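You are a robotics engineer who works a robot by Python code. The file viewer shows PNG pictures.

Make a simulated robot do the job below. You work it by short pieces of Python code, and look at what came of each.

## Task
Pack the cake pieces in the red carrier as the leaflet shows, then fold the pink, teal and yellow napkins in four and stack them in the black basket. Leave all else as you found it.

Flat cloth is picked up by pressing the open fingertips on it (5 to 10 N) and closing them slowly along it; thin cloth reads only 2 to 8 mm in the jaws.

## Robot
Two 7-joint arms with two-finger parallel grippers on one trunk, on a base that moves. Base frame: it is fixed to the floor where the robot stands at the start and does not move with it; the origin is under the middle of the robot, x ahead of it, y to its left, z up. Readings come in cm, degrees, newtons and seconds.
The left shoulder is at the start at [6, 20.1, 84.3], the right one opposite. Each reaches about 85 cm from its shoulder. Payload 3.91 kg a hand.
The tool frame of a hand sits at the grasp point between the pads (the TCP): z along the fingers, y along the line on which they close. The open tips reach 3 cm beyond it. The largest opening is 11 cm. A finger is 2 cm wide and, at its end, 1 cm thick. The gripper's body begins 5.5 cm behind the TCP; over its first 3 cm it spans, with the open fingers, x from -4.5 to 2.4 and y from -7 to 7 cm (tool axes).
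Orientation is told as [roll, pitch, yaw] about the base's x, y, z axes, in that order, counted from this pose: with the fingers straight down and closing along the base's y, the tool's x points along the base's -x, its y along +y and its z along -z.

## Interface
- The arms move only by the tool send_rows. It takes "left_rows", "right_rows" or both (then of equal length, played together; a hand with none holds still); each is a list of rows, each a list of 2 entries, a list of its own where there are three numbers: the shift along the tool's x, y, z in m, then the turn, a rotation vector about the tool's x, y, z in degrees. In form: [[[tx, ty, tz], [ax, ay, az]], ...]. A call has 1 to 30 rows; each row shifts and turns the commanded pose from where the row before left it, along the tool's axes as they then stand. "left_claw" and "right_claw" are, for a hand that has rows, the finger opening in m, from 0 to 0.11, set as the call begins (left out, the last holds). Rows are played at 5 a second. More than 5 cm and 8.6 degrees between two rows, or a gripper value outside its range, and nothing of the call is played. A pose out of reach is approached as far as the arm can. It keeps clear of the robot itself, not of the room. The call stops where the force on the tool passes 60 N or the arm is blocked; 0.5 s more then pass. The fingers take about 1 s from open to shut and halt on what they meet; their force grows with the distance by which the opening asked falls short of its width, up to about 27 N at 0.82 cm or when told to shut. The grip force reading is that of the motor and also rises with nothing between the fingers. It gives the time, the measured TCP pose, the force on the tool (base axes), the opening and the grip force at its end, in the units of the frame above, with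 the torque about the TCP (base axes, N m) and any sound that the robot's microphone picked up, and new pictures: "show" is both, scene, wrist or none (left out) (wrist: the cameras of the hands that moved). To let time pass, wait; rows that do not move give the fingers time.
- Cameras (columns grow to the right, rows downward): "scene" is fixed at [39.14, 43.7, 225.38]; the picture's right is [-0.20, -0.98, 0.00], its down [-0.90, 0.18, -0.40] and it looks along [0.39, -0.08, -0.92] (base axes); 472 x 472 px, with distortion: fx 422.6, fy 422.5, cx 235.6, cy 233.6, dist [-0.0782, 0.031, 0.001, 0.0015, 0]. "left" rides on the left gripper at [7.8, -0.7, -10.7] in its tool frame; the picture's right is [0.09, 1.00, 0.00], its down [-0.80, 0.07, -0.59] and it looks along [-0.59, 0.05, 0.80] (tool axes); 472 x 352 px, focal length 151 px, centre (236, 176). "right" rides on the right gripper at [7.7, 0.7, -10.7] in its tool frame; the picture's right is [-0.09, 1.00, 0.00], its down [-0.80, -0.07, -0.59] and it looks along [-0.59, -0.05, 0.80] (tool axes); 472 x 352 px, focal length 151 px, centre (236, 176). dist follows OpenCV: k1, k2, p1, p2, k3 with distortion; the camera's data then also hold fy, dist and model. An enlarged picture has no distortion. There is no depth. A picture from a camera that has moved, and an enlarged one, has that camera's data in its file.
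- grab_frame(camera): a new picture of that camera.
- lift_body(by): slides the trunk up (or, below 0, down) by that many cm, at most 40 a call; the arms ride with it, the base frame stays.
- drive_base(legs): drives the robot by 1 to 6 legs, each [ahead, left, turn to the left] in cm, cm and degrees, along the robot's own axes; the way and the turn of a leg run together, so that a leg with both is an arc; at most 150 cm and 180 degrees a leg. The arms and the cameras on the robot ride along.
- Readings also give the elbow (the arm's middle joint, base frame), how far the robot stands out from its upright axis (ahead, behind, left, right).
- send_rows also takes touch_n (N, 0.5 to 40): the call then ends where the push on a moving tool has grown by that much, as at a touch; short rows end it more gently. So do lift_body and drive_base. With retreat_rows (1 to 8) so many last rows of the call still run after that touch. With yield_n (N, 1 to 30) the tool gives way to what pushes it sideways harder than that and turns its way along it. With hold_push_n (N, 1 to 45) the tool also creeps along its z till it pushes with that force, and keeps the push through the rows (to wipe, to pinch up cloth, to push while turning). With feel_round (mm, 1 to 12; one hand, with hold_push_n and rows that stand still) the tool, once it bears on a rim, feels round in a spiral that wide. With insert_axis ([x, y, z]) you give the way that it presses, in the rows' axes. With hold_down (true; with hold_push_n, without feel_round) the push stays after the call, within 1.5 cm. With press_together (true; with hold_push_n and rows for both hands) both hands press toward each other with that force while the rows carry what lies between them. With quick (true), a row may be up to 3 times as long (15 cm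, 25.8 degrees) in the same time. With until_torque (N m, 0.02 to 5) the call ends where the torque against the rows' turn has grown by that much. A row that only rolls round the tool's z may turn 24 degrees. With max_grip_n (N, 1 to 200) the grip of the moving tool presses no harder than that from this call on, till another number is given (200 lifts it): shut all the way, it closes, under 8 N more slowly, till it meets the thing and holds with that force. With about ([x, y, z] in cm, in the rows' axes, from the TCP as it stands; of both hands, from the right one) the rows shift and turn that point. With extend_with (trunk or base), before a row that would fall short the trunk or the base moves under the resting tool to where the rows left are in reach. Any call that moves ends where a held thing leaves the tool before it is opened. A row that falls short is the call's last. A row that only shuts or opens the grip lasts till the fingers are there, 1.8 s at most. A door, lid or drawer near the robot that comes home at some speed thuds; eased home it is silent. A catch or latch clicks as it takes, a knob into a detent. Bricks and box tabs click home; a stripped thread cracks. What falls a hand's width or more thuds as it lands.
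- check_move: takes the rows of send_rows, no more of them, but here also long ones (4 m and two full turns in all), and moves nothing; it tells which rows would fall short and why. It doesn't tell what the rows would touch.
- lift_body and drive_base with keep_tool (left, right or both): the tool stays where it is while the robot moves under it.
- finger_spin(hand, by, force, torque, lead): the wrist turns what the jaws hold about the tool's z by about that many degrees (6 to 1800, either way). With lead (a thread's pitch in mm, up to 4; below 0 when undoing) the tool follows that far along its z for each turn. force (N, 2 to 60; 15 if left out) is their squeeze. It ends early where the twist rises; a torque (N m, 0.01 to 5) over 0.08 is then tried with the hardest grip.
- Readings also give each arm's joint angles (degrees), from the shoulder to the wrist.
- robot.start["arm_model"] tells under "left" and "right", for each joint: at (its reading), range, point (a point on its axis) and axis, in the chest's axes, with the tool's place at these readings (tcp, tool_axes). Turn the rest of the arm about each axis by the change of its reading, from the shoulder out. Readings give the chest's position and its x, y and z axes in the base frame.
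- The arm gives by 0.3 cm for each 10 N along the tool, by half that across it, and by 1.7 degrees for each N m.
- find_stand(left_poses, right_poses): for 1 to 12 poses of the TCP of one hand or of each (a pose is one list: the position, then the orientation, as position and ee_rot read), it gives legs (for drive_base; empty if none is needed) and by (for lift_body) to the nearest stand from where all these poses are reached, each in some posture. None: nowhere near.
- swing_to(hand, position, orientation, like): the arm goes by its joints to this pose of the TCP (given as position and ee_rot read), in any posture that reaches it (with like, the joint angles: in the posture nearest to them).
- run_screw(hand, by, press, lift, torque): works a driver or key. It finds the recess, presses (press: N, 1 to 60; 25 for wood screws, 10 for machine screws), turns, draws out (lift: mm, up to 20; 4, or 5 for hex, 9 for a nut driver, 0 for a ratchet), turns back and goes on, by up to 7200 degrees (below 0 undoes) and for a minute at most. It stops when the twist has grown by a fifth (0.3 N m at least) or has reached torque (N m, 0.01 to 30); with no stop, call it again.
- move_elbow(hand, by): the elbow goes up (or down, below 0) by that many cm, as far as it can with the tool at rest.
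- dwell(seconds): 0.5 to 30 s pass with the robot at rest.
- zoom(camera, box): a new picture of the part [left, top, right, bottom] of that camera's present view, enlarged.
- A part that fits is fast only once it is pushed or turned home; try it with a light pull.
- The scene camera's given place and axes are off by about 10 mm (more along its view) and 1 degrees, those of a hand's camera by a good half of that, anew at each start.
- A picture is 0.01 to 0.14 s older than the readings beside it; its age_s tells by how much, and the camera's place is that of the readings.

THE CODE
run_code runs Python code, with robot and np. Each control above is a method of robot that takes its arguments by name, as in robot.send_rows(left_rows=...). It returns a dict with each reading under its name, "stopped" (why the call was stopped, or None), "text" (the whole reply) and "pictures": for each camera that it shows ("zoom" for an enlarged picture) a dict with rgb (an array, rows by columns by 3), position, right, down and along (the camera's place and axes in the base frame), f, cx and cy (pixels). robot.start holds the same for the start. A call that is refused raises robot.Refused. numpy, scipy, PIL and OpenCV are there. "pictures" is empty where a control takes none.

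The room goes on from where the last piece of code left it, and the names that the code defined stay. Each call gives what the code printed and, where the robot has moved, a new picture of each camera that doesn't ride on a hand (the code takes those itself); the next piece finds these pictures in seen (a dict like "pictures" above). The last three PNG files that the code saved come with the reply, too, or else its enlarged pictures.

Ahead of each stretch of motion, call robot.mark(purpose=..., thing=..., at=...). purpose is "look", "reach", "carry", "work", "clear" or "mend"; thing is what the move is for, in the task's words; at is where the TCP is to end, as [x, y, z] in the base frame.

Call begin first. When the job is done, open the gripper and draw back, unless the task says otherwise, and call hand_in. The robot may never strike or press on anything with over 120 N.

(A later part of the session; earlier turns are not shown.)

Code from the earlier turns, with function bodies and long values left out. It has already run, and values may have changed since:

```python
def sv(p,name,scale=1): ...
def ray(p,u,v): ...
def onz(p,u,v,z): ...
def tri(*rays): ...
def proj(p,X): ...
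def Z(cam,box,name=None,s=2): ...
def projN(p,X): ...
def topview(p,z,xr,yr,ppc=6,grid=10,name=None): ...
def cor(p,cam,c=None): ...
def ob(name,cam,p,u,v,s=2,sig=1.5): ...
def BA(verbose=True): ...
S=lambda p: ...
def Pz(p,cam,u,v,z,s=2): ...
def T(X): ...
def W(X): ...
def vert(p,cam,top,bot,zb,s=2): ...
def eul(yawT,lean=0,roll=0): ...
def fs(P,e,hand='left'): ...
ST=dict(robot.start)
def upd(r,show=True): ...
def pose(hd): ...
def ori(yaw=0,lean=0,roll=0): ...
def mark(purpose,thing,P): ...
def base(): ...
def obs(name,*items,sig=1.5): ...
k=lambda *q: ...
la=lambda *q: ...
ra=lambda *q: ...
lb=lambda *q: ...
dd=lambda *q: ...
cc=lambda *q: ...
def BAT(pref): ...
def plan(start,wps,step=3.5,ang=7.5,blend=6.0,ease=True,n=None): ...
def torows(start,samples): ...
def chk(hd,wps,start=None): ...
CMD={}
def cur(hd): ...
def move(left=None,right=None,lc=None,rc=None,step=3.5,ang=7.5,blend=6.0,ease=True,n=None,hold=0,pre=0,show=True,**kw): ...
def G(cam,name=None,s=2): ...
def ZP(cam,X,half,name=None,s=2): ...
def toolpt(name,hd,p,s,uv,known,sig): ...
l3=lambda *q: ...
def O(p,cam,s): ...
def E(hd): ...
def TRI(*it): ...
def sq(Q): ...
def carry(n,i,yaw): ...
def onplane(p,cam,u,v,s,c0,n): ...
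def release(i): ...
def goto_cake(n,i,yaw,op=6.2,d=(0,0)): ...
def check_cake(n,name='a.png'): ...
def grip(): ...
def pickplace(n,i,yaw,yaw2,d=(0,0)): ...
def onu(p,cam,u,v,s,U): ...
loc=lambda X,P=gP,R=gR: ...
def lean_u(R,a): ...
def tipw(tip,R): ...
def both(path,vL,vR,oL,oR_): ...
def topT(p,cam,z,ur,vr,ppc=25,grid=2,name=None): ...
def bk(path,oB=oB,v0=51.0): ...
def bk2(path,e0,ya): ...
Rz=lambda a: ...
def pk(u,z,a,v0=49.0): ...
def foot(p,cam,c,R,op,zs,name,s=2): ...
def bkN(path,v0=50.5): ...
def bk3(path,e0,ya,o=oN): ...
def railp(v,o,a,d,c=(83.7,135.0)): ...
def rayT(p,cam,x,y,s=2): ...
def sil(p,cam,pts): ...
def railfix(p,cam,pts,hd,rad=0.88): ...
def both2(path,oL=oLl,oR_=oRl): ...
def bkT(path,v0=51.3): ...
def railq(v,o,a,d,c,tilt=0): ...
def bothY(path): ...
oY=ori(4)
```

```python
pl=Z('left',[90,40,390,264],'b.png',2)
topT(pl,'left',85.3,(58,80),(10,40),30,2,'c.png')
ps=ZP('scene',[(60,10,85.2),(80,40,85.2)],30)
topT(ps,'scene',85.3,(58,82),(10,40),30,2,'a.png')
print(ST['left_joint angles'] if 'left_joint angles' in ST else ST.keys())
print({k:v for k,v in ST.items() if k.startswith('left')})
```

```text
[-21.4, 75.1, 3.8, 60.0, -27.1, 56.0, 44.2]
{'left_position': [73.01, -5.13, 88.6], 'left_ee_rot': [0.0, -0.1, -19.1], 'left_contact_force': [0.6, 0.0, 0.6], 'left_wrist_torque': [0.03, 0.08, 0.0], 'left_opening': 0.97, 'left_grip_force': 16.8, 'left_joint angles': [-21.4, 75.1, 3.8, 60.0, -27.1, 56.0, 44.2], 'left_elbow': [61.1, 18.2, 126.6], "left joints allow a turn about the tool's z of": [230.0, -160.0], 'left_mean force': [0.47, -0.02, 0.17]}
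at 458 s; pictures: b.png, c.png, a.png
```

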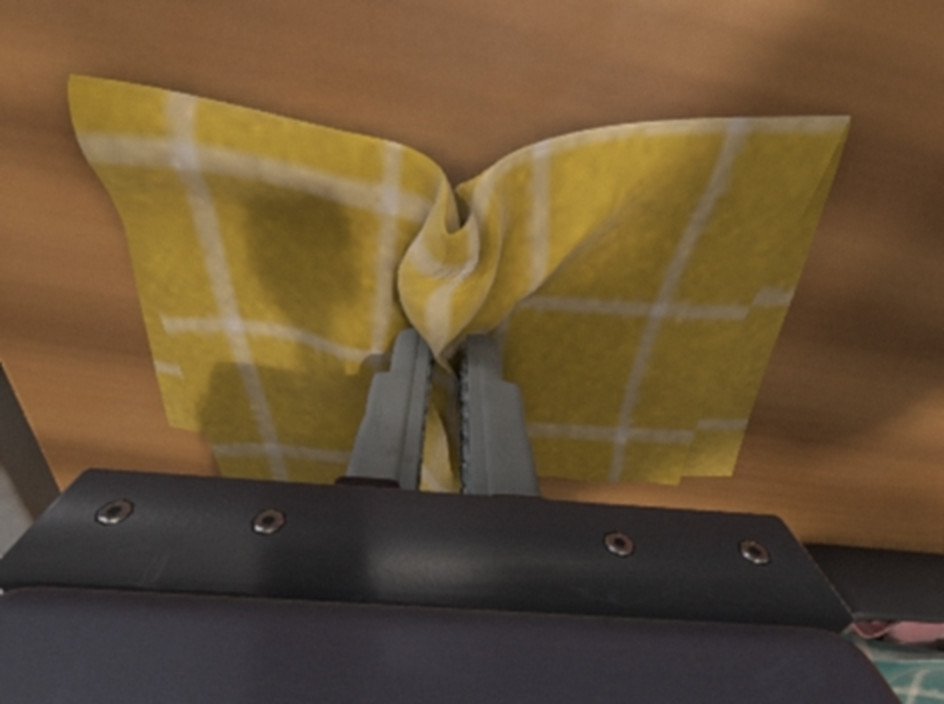

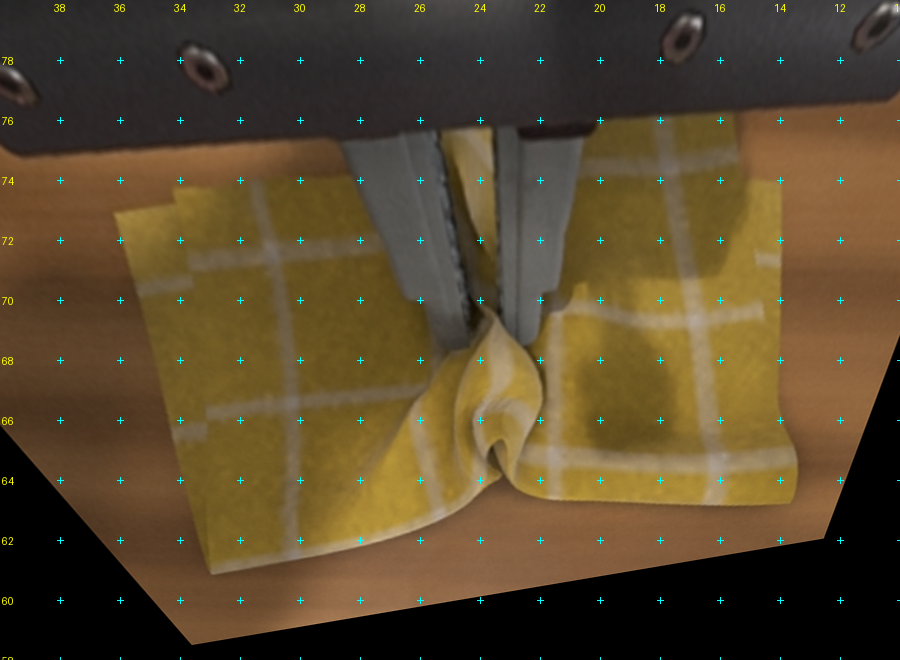

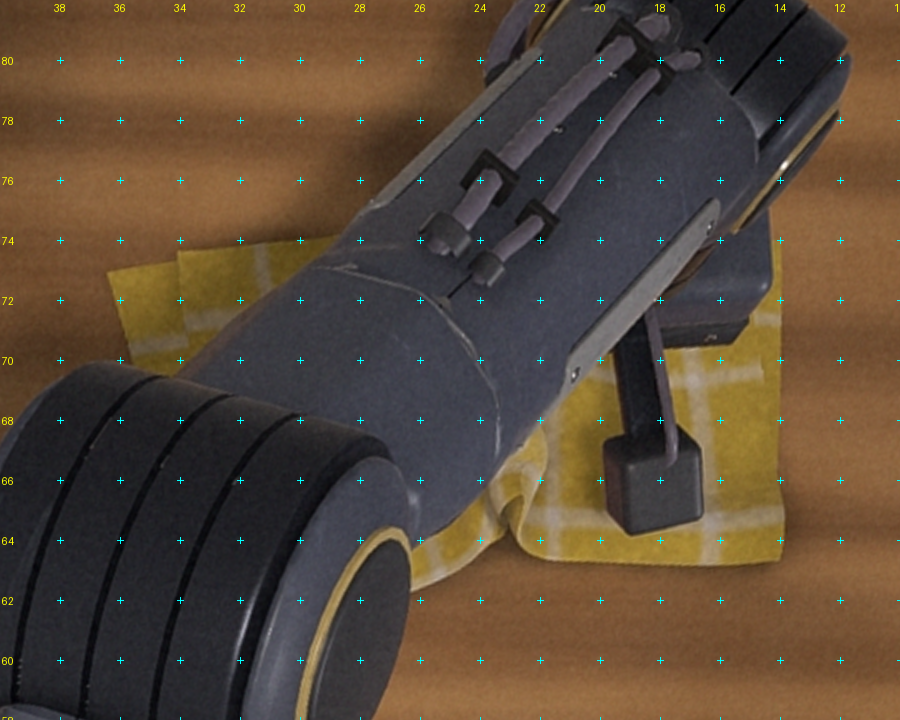

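```python
mark('mend','yellow napkin',[69.2,23.8,88.1])
r=move(left=[],n=3,hold_push_n=4)
r=move(left=[],n=3,lc=3.2,hold_push_n=4)
G('left','a.png',2)
print(pose('left')[0],ST['left_opening'],ST['left_contact_force'])
pl=Z('left',[90,40,390,264],'b.png',2)
topT(pl,'left',85.3,(58,80),(10,40),30,2,'c.png')
```

```text
t=458.7 stopped=None
 left T[69.18 23.79 88.37] e[ 0.  -0.1  3.9] F[0.7 0.6 1.8] open 0.97 grip 16.4
 right T[ 59.1    2.83 106.89] e[-18.4  -0.3  90. ] F[ 0.  -0.9  0.2] open 2.00 grip 0.1
 left_mean force: [0.84, 0.13, 1.15]
 right_mean force: [-0.27, -0.86, 0.2]
 left joints allow a turn about the tool's z of: [230.0, -160.0]
 stops so far: 2
  rows 3 {'left': ([-21.3, 75.3, 3.7, 60.0, -27.1, 55.7, 44.2], [np.float64(49.0), np.float64(41.0), np.float64(126.0)])}
t=460.0 stopped=None
 left T[69.21 23.75 88.21] e[ 0.1 -0.1  3.9] F[0.3 0.1 4.4] open 3.17 grip 0.1
 right T[ 59.08   2.82 106.9 ] e[-18.4  -0.3  90. ] F[ 0.3 -0.9  0.2] open 2.00 grip 0.1
 left_mean force: [0.28, -0.13, 1.73]
 right_mean force: [-0.25, -0.88, 0.2]
 left joints allow a turn about the tool's z of: [230.0, -160.0]
 stops so far: 2
  rows 3 {'left': ([-21.3, 75.6, 3.7, 59.7, -27.1, 55.8, 44.2], [np.float64(49.0), np.float64(40.0), np.float64(126.0)])}
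[69.21 23.75 88.21] 3.17 [0.3, 0.0, 4.4]
at 460 s; pictures: scene, a.png, b.png, c.png
```

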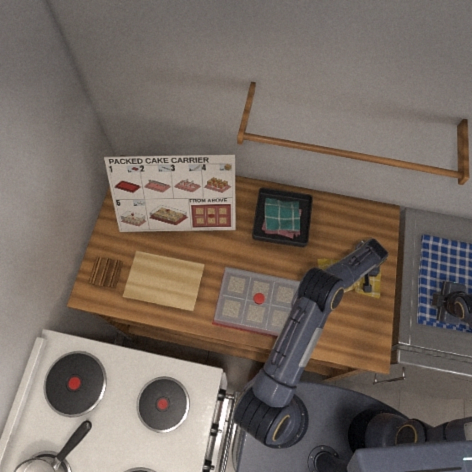

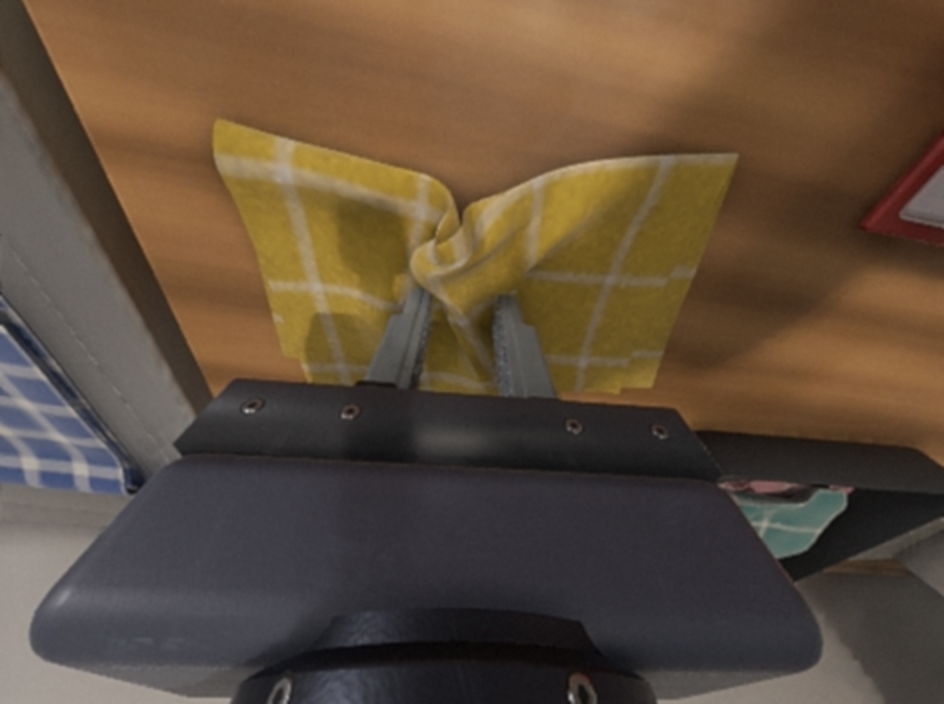

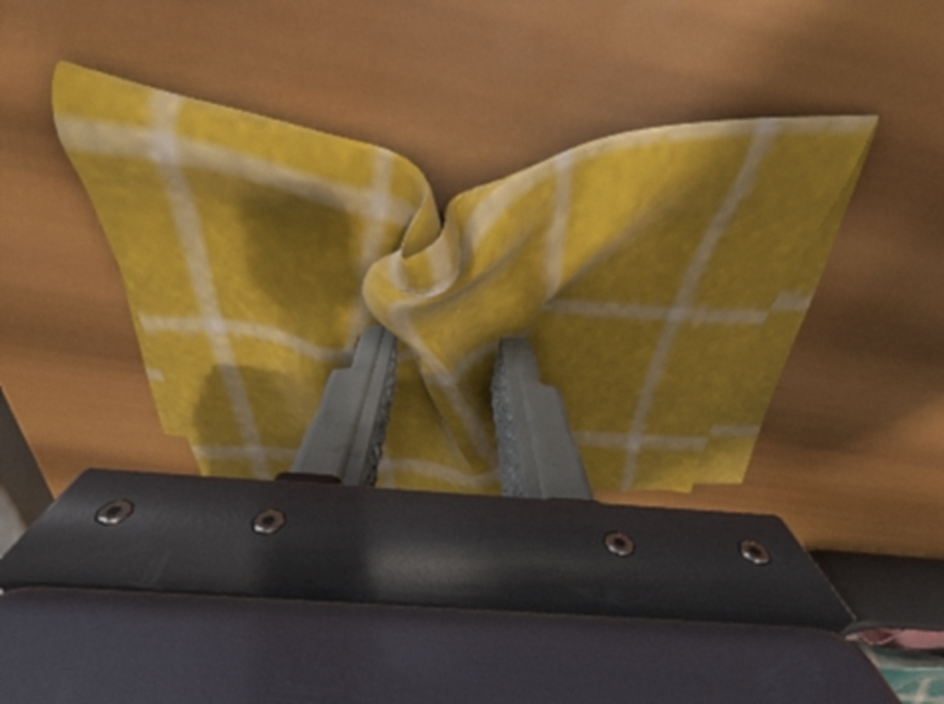

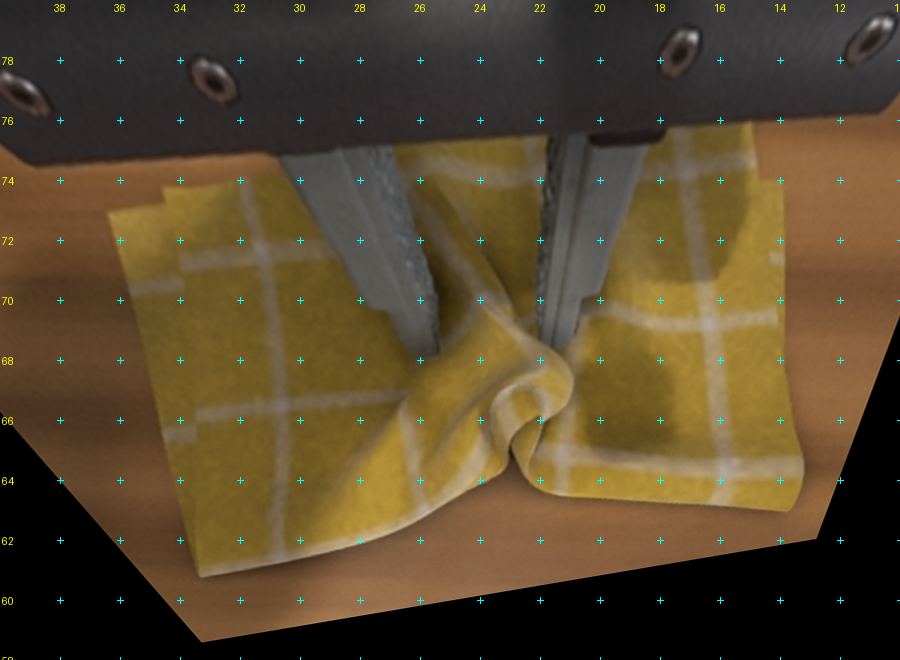

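```python
r=move(left=[],n=2,lc=5.8,hold_push_n=5,show=False)
print(pose('left')[0],ST['left_opening'],ST['left_contact_force'])
pl=Z('left',[90,40,390,264],'b.png',2)
topT(pl,'left',85.3,(58,80),(10,40),30,2,'c.png')
```

```text
[69.19 23.71 88.19] 5.74 [0.6, -0.8, 3.8]
at 461 s; pictures: scene, b.png, c.png
```

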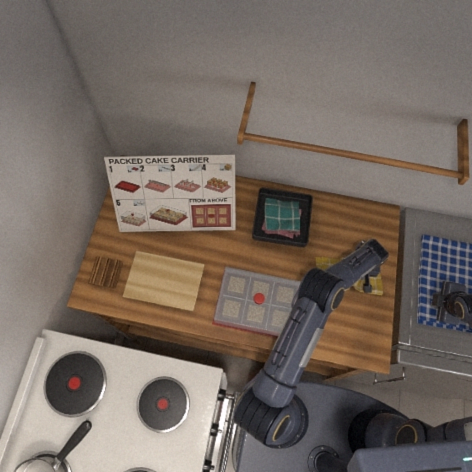

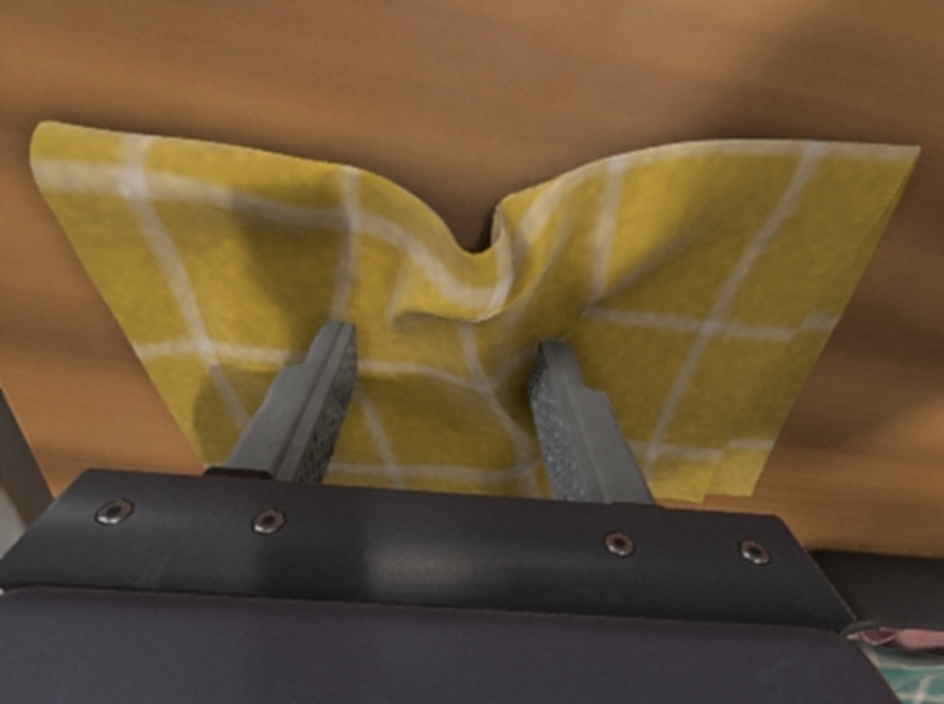

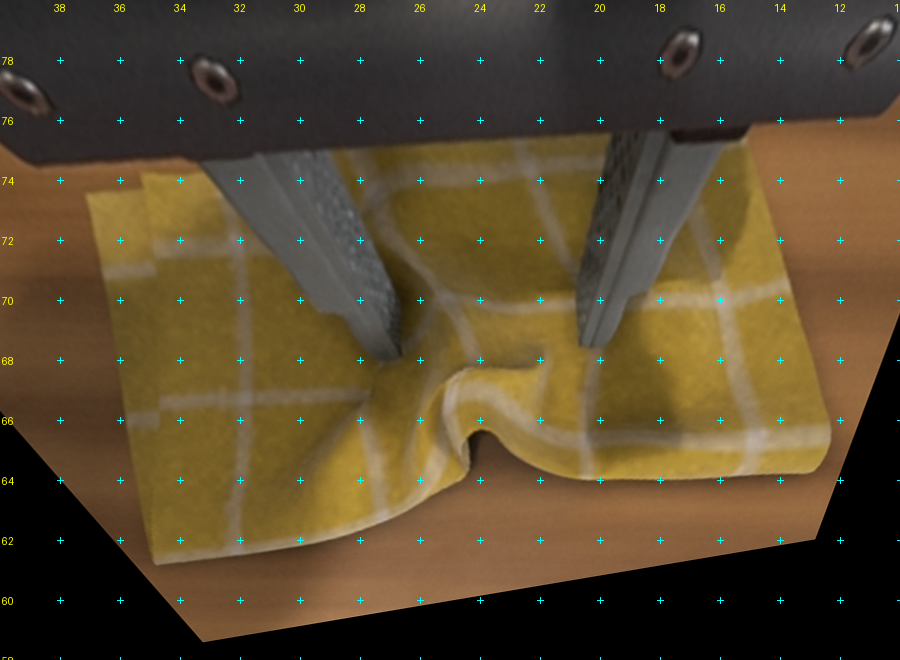

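```python
CMD.clear()
oR0=ori(90)
Lw=[tipw([69.0,24.0,88.6],oY),tipw([62.6,33.0,90.0],ori(6))]
Rw=[tipw([64.5,9.5,98.0],lean_u(oR0,6)),tipw([65.6,15.3,91.0],oR0)]
chk('left',Lw);chk('right',Rw)
mark('mend','yellow napkin',Rw[-1][0])
r=move(left=Lw,right=Rw,rc=3.4,blend=2.5)
pl=G('left','a.png',2);pr=G('right','b.png',2)
topT(pl,'left',85.3,(58,80),(10,40),30,2,'c.png')
```

```text
every row is in reach
every row is in reach
t=463.2 stopped=None
 left T[62.63 33.21 92.81] e[-0.3  0.2  5.9] F[0.6 0.1 0.1] open 5.76 grip 0.0
 right T[65.65 15.34 93.87] e[ 0.1  0.4 90. ] F[ 0.  -1.1  0.8] open 3.40 grip 0.0
 left joints allow a turn about the tool's z of: [240.0, -190.0]
 right joints allow a turn about the tool's z of: [290.0, -130.0]
 stops so far: 2
  rows 8 {'left': ([-17.3, 55.3, 0.9, 89.2, -27.9, 45.4, 45.5], [np.float64(45.0), np.float64(48.0), np.float64(135.0)]), 'right': ([-1.9, 52.0, 9.4, 86.7, -36.7, 51.0, -56.5], [np.float64(45.0), np.float64(2.0), np.float64(134.0)])}
at 463 s; pictures: scene, a.png, b.png, c.png
```

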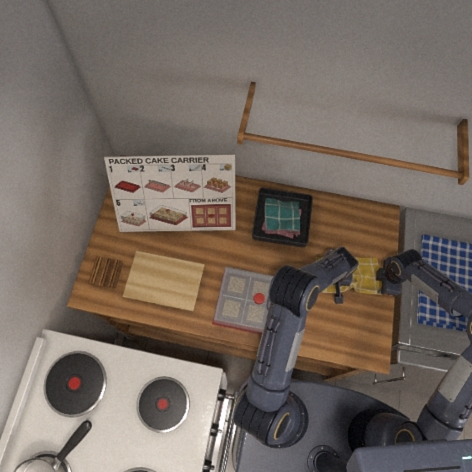

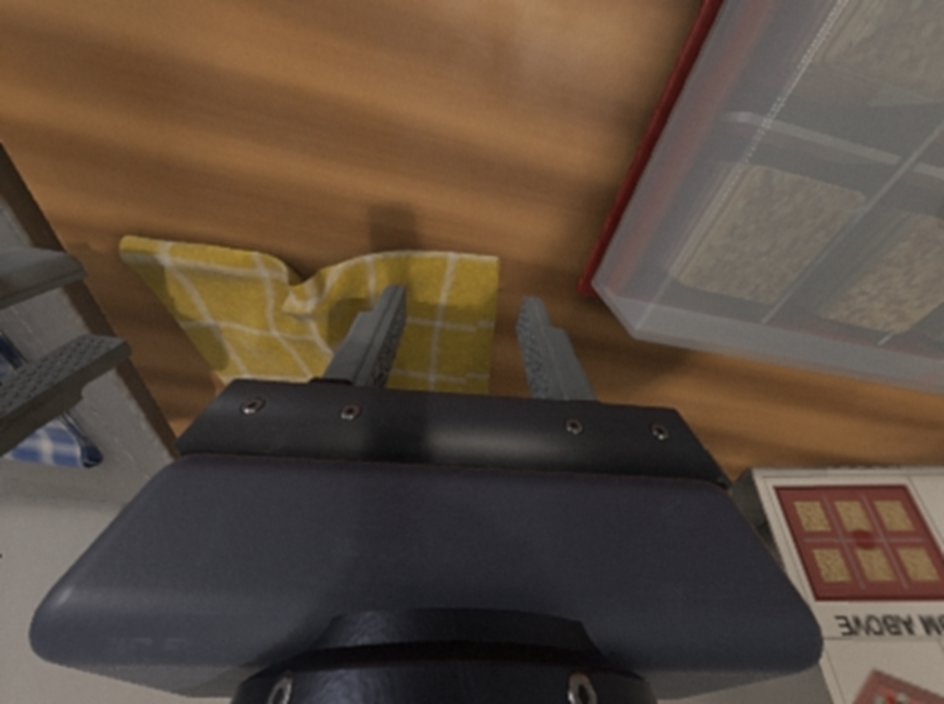

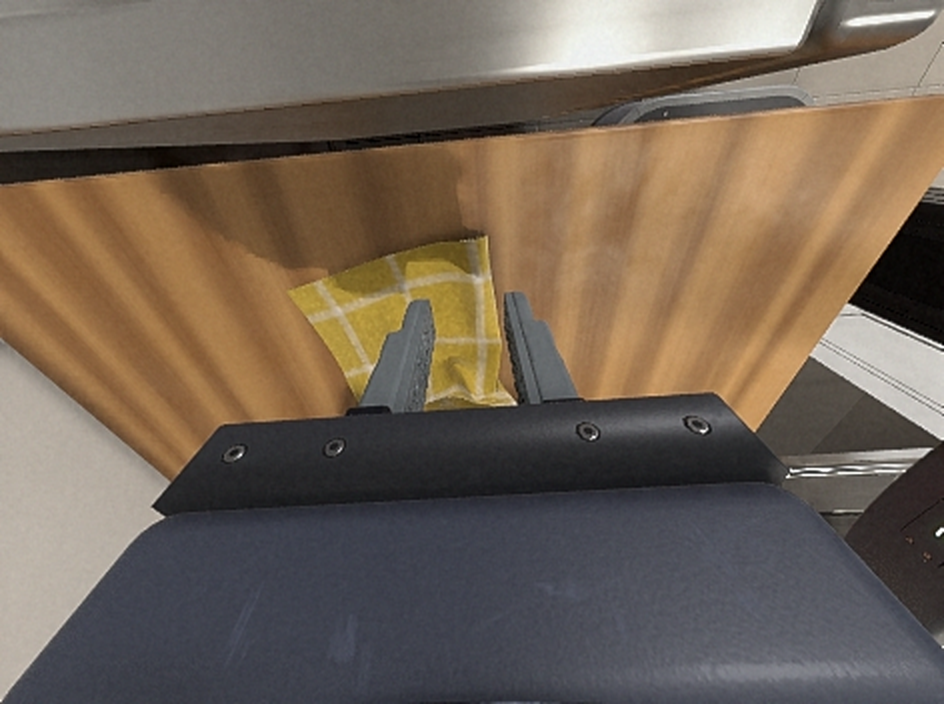

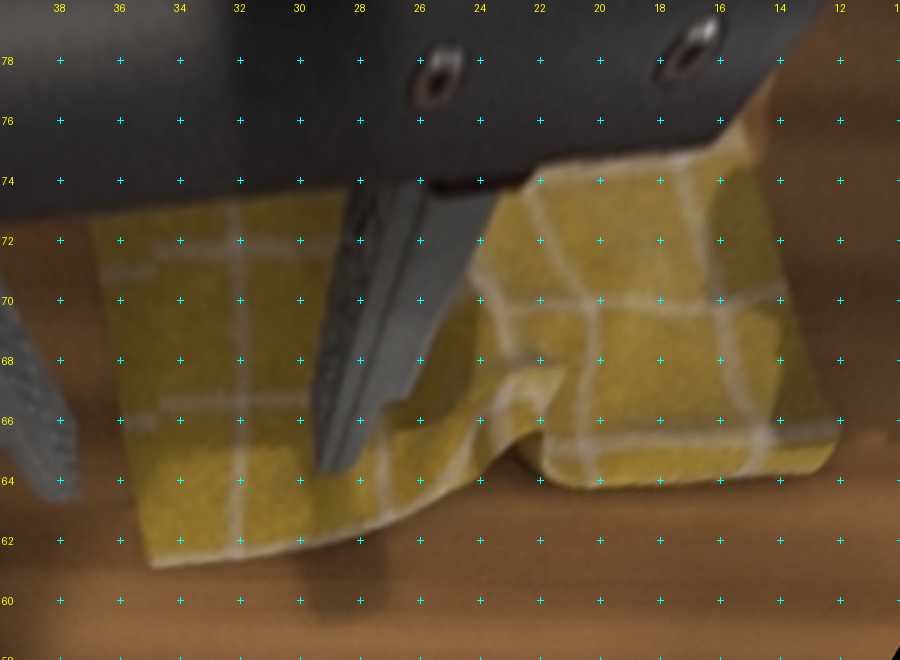

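```python
pr=Z('right',[130,95,290,214],'a.png',2)
topT(pr,'right',85.3,(60,80),(10,28),40,2,'b.png')
ps=ZP('scene',[(60,10,85.2),(80,40,85.2)],30)
topT(ps,'scene',85.3,(58,82),(10,40),30,2,'c.png')
```

```text
at 463 s; pictures: a.png, b.png, c.png
```

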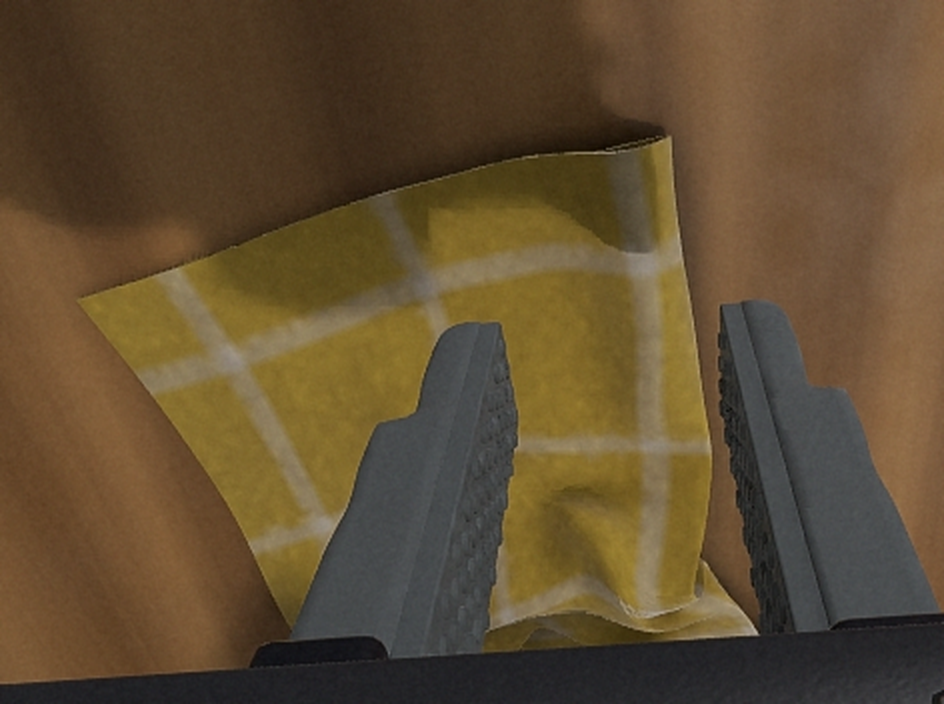

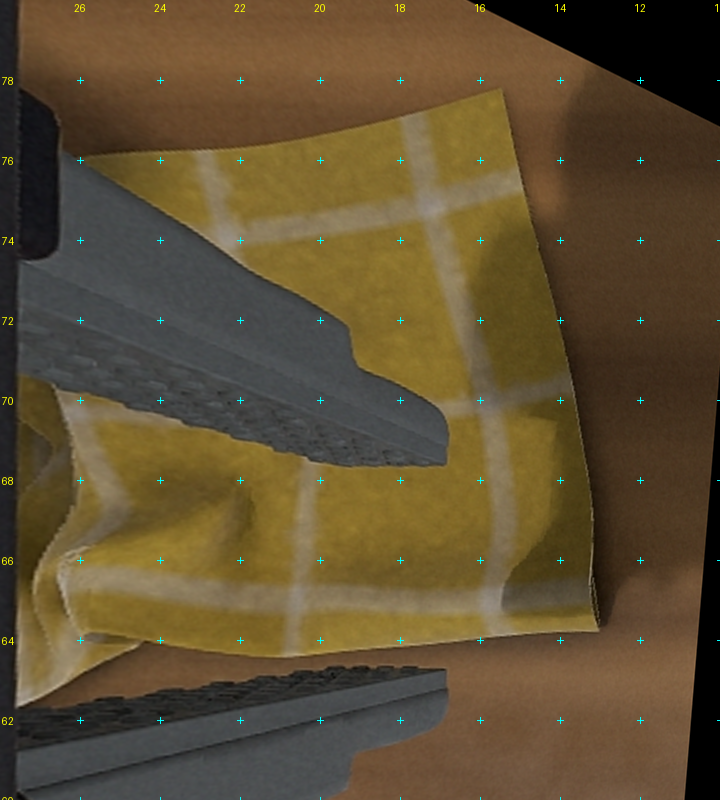

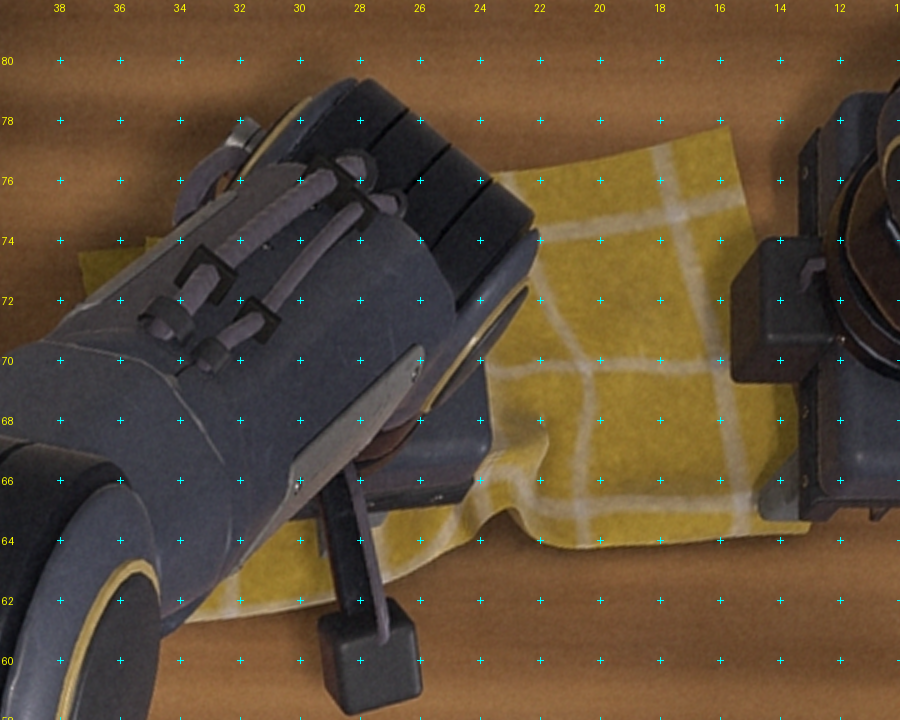

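```python
Lw=[tipw([62.0,33.4,85.5],ori(6))]
Rw=[tipw([65.35,16.5,85.5],oR0)]
mark('mend','yellow napkin',Rw[-1][0])
r=move(left=Lw,right=Rw,lc=0.3,n=5,show=False)
r=move(left=[],right=[],n=4,hold_push_n=6)
pr=Z('right',[130,75,330,224],'a.png',2)
pl=G('left','b.png',2)
```

```text
t=465.6 stopped=None
 left T[62.05 33.54 88.16] e[-0.1  0.2  5.9] F[-0.3  1.4  7.4] open 0.25 grip 0.0
 right T[65.32 16.48 88.14] e[-0.1  0.5 90. ] F[-0.8 -0.7  5.2] open 3.38 grip 0.0
 left_mean force: [0.66, 0.98, 4.76]
 right_mean force: [-0.86, -0.98, 4.04]
 left joints allow a turn about the tool's z of: [240.0, -190.0]
 right joints allow a turn about the tool's z of: [290.0, -130.0]
 stops so far: 2
  rows 4 {'left': ([-16.8, 60.6, -1.2, 89.7, -29.3, 39.3, 46.6], [np.float64(47.0), np.float64(47.0), np.float64(133.0)]), 'right': ([-2.6, 59.1, 6.8, 86.2, -39.3, 44.2, -53.3], [np.float64(48.0), np.float64(4.0), np.float64(131.0)])}
at 466 s; pictures: scene, a.png, b.png
```

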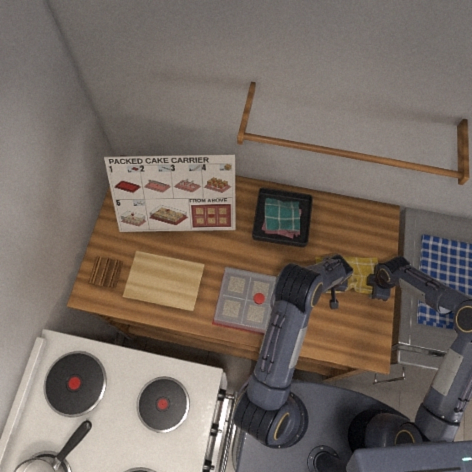

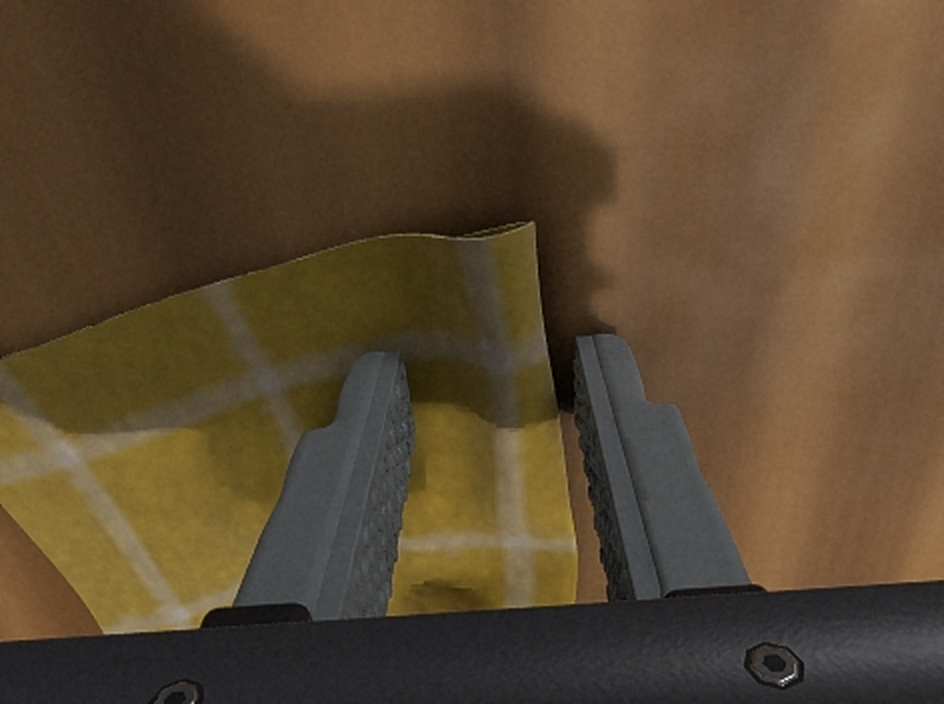

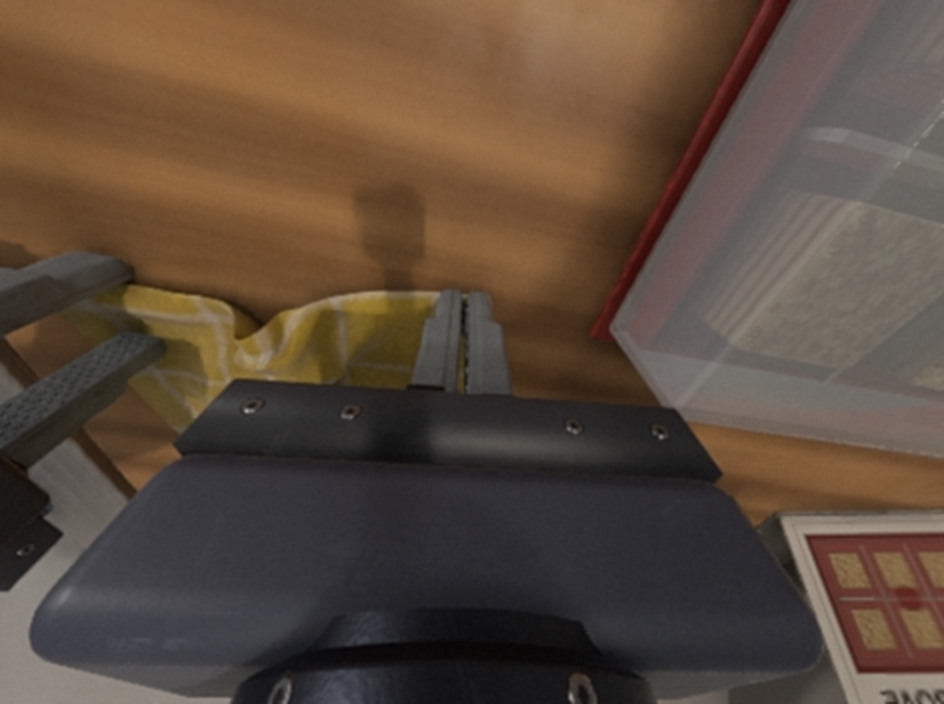

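```python
P,R=pose('right')
mark('mend','yellow napkin',P+[-1.2,0,0])
r=move(right=[(P+[-1.25,0,0],R)],n=3,hold=2,rc=0,hold_push_n=6,max_grip_n=20)
pr=Z('right',[130,75,330,224],'a.png',2)
pl=Z('left',[0,80,270,281],'b.png',2)
ps=ZP('scene',[(60,10,85.2),(80,40,85.2)],30)
topT(ps,'scene',85.3,(58,82),(10,40),30,2,'c.png')
```

```text
t=467.1 stopped=None
 left T[62.04 33.54 88.16] e[-0.1  0.2  5.9] F[0.2 1.4 6.5] open 0.25 grip 0.4
 right T[64.06 16.46 88.15] e[-0.1  0.4 90. ] F[-1.  -0.7  7.8] open 0.45 grip 22.5
 left_mean force: [0.34, 1.42, 6.62]
 right_mean force: [0.04, -1.07, 6.97]
 right joints allow a turn about the tool's z of: [290.0, -130.0]
 stops so far: 2
  rows 5 {'right': ([-2.9, 57.9, 6.2, 89.3, -39.7, 42.5, -51.9], [np.float64(47.0), np.float64(4.0), np.float64(132.0)])}
at 467 s; pictures: scene, a.png, b.png, c.png
```

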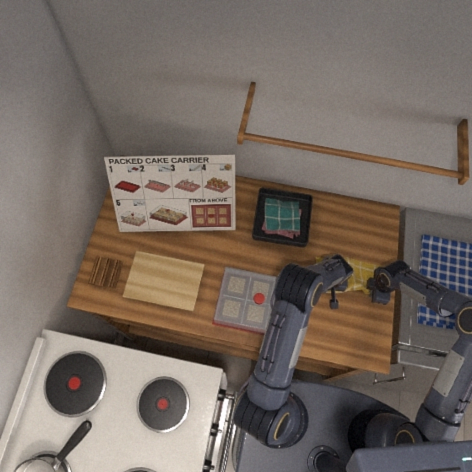

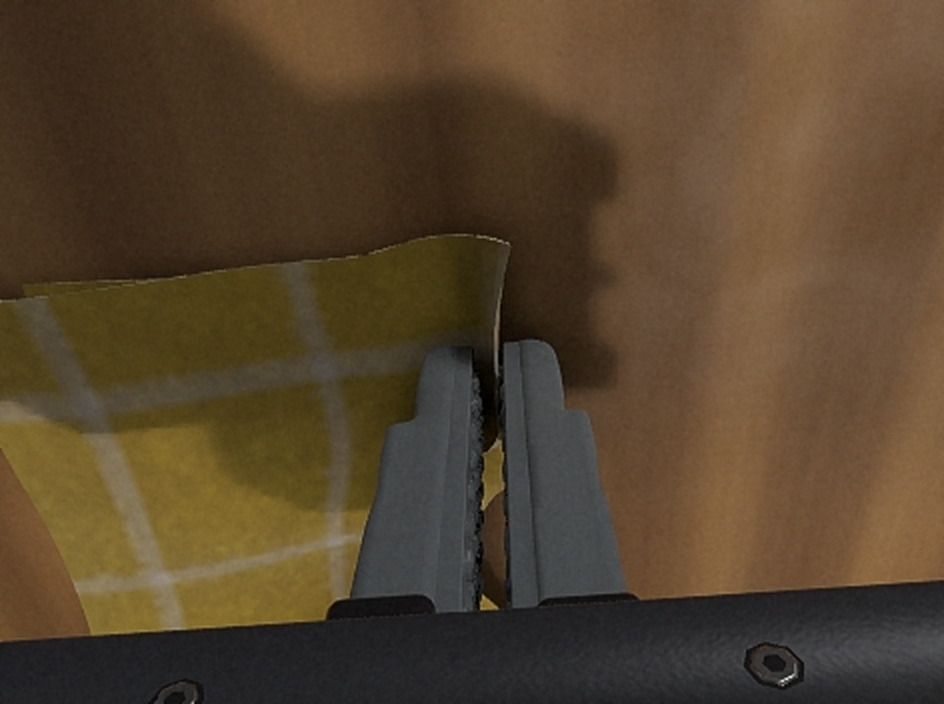

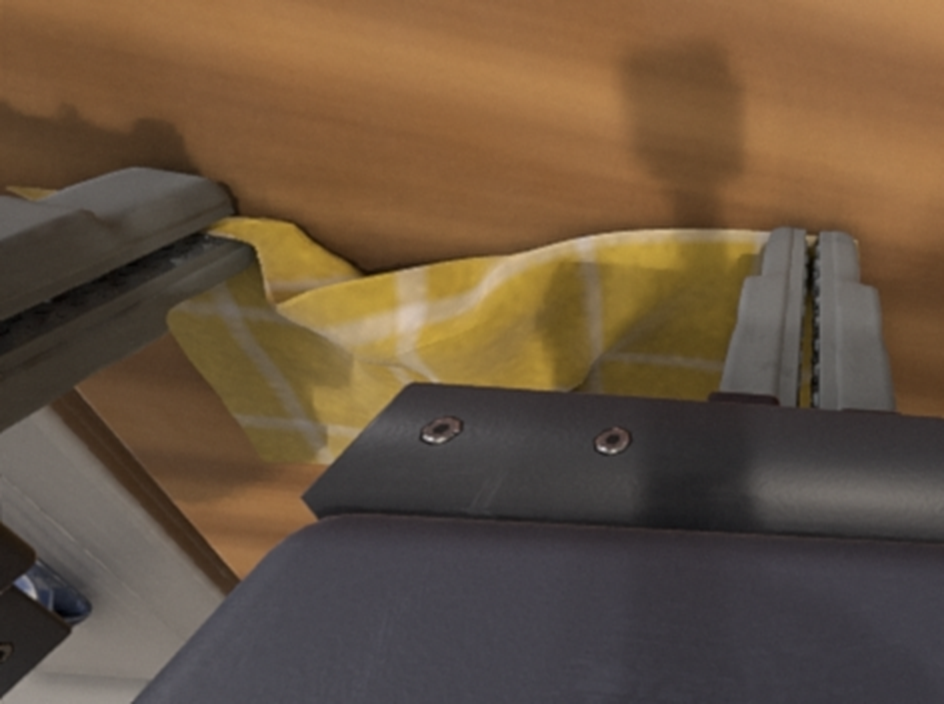

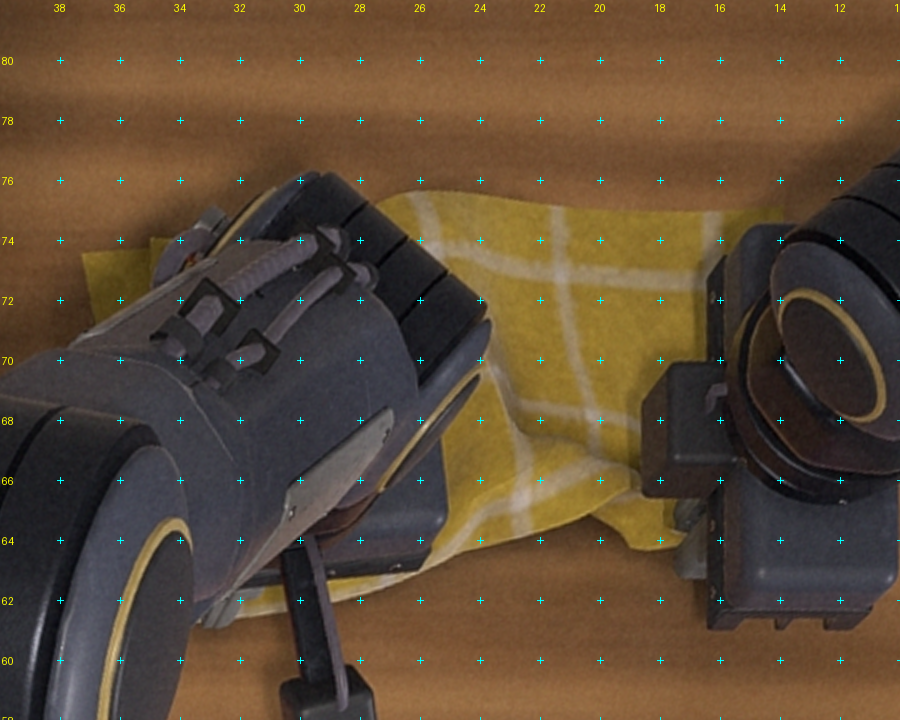

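```python
CMD.pop('right',None)
Rw=[tipw([63.6,15.6,87.6],lean_u(oR0,4)),tipw([62.0,13.3,88.2],lean_u(oR0,16))]
mark('mend','yellow napkin',Rw[-1][0])
r=move(right=Rw,n=7,blend=1.5)
pr=Z('right',[100,65,340,244],'a.png',2)
pl=Z('left',[0,80,270,281],'b.png',2)
ps=ZP('scene',[(60,10,85.2),(80,40,85.2)],30)
topT(ps,'scene',85.3,(58,82),(8,40),28,2,'c.png')
```

```text
t=469.0 stopped=None
 left T[62.06 33.53 88.16] e[-0.1  0.2  5.9] F[-0.3  1.2  6.7] open 0.25 grip 0.7
 right T[61.24 13.33 90.92] e[-15.3  -0.1  90.1] F[ 0.1 -0.6  0.5] open 0.20 grip 15.9
 right joints allow a turn about the tool's z of: [320.0, -150.0]
 stops so far: 2
  rows 7 {'right': ([-12.4, 46.5, -9.3, 109.8, -54.8, 17.6, -34.5], [np.float64(43.0), np.float64(6.0), np.float64(138.0)])}
at 469 s; pictures: scene, a.png, b.png, c.png
```

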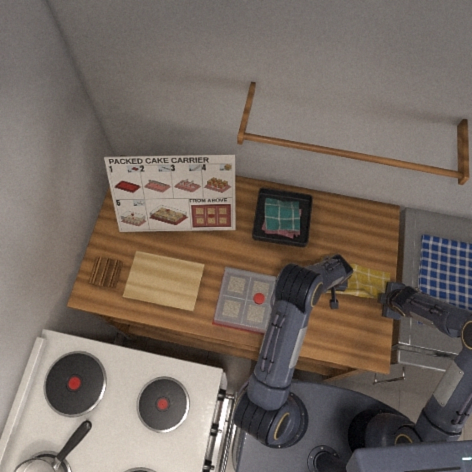

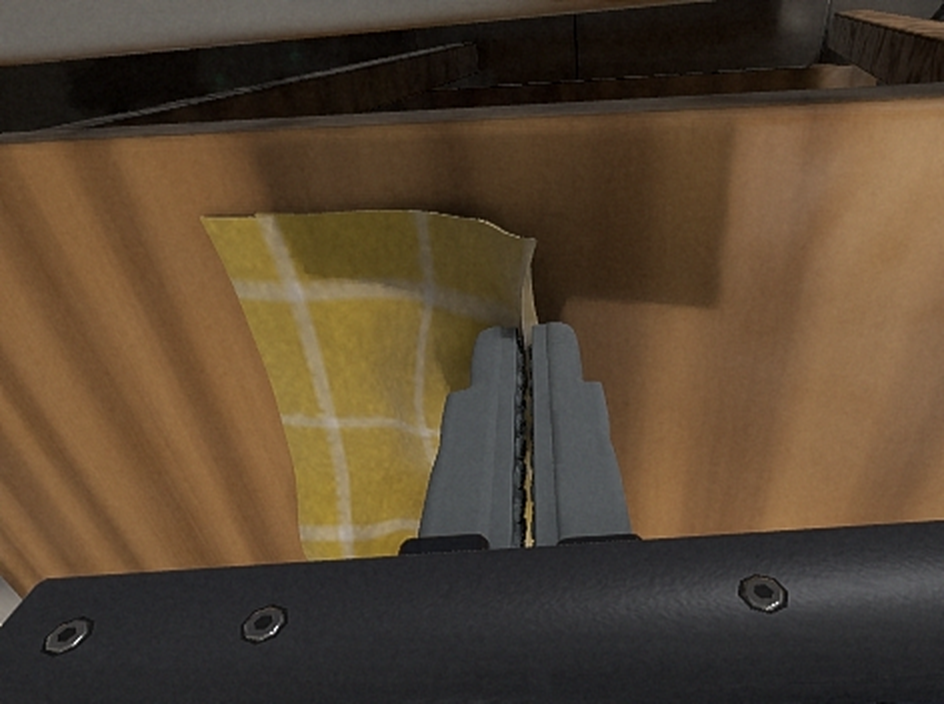

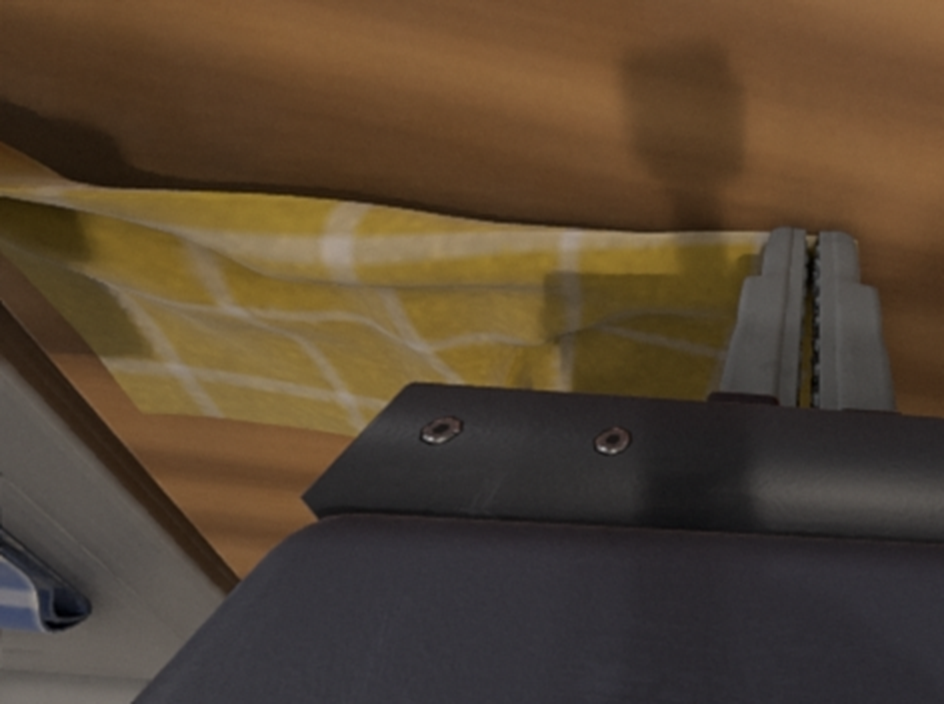

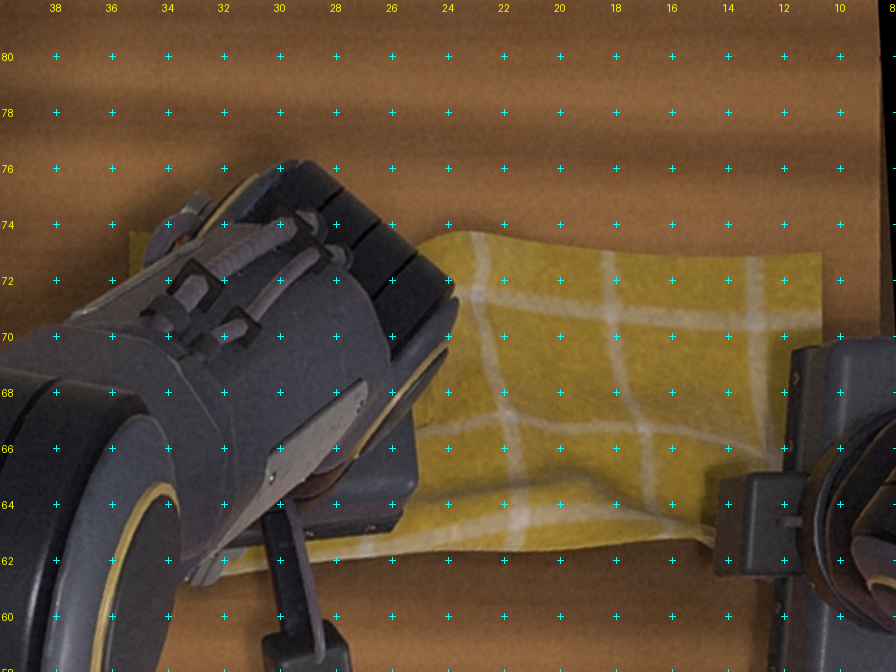

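```python
PL,RL=pose('left')
Lw=[(PL+[-1.6,0.45,0],RL),(PL+[-3.4,0.5,0],RL)]
Rw=[tipw([60.7,13.0,87.6],lean_u(oR0,28)),tipw([59.6,13.0,86.25],lean_u(oR0,40))]
chk('right',Rw)
mark('mend','yellow napkin',Rw[-1][0])
r=move(left=Lw,right=Rw,n=7,blend=1.0)
pr=Z('right',[100,65,340,244],'a.png',2)
pl=Z('left',[0,80,270,281],'b.png',2)
ps=ZP('scene',[(56,10,85.2),(78,40,85.2)],30)
topT(ps,'scene',85.3,(54,78),(8,40),28,2,'c.png')
```

```text
every row is in reach
t=470.8 stopped=None
 left T[58.78 33.99 88.16] e[-0.4 -0.1  5.8] F[ 2.2 -1.3  6.3] open 0.25 grip 0.5
 right T[57.73 13.05 88.4 ] e[-39.7  -0.1  90.2] F[0.4 0.6 0.8] open 0.20 grip 16.7
 left joints allow a turn about the tool's z of: [250.0, -60.0]
 right joints allow a turn about the tool's z of: [360.0, -90.0]
 stops so far: 2
  rows 7 {'left': ([-18.8, 57.7, -3.0, 97.7, -30.2, 34.1, 49.7], [np.float64(46.0), np.float64(46.0), np.float64(134.0)]), 'right': ([-53.2, 81.4, -56.8, 129.0, -21.2, -45.0, -30.0], [np.float64(39.0), np.float64(32.0), np.float64(128.0)])}
at 471 s; pictures: scene, a.png, b.png, c.png
```

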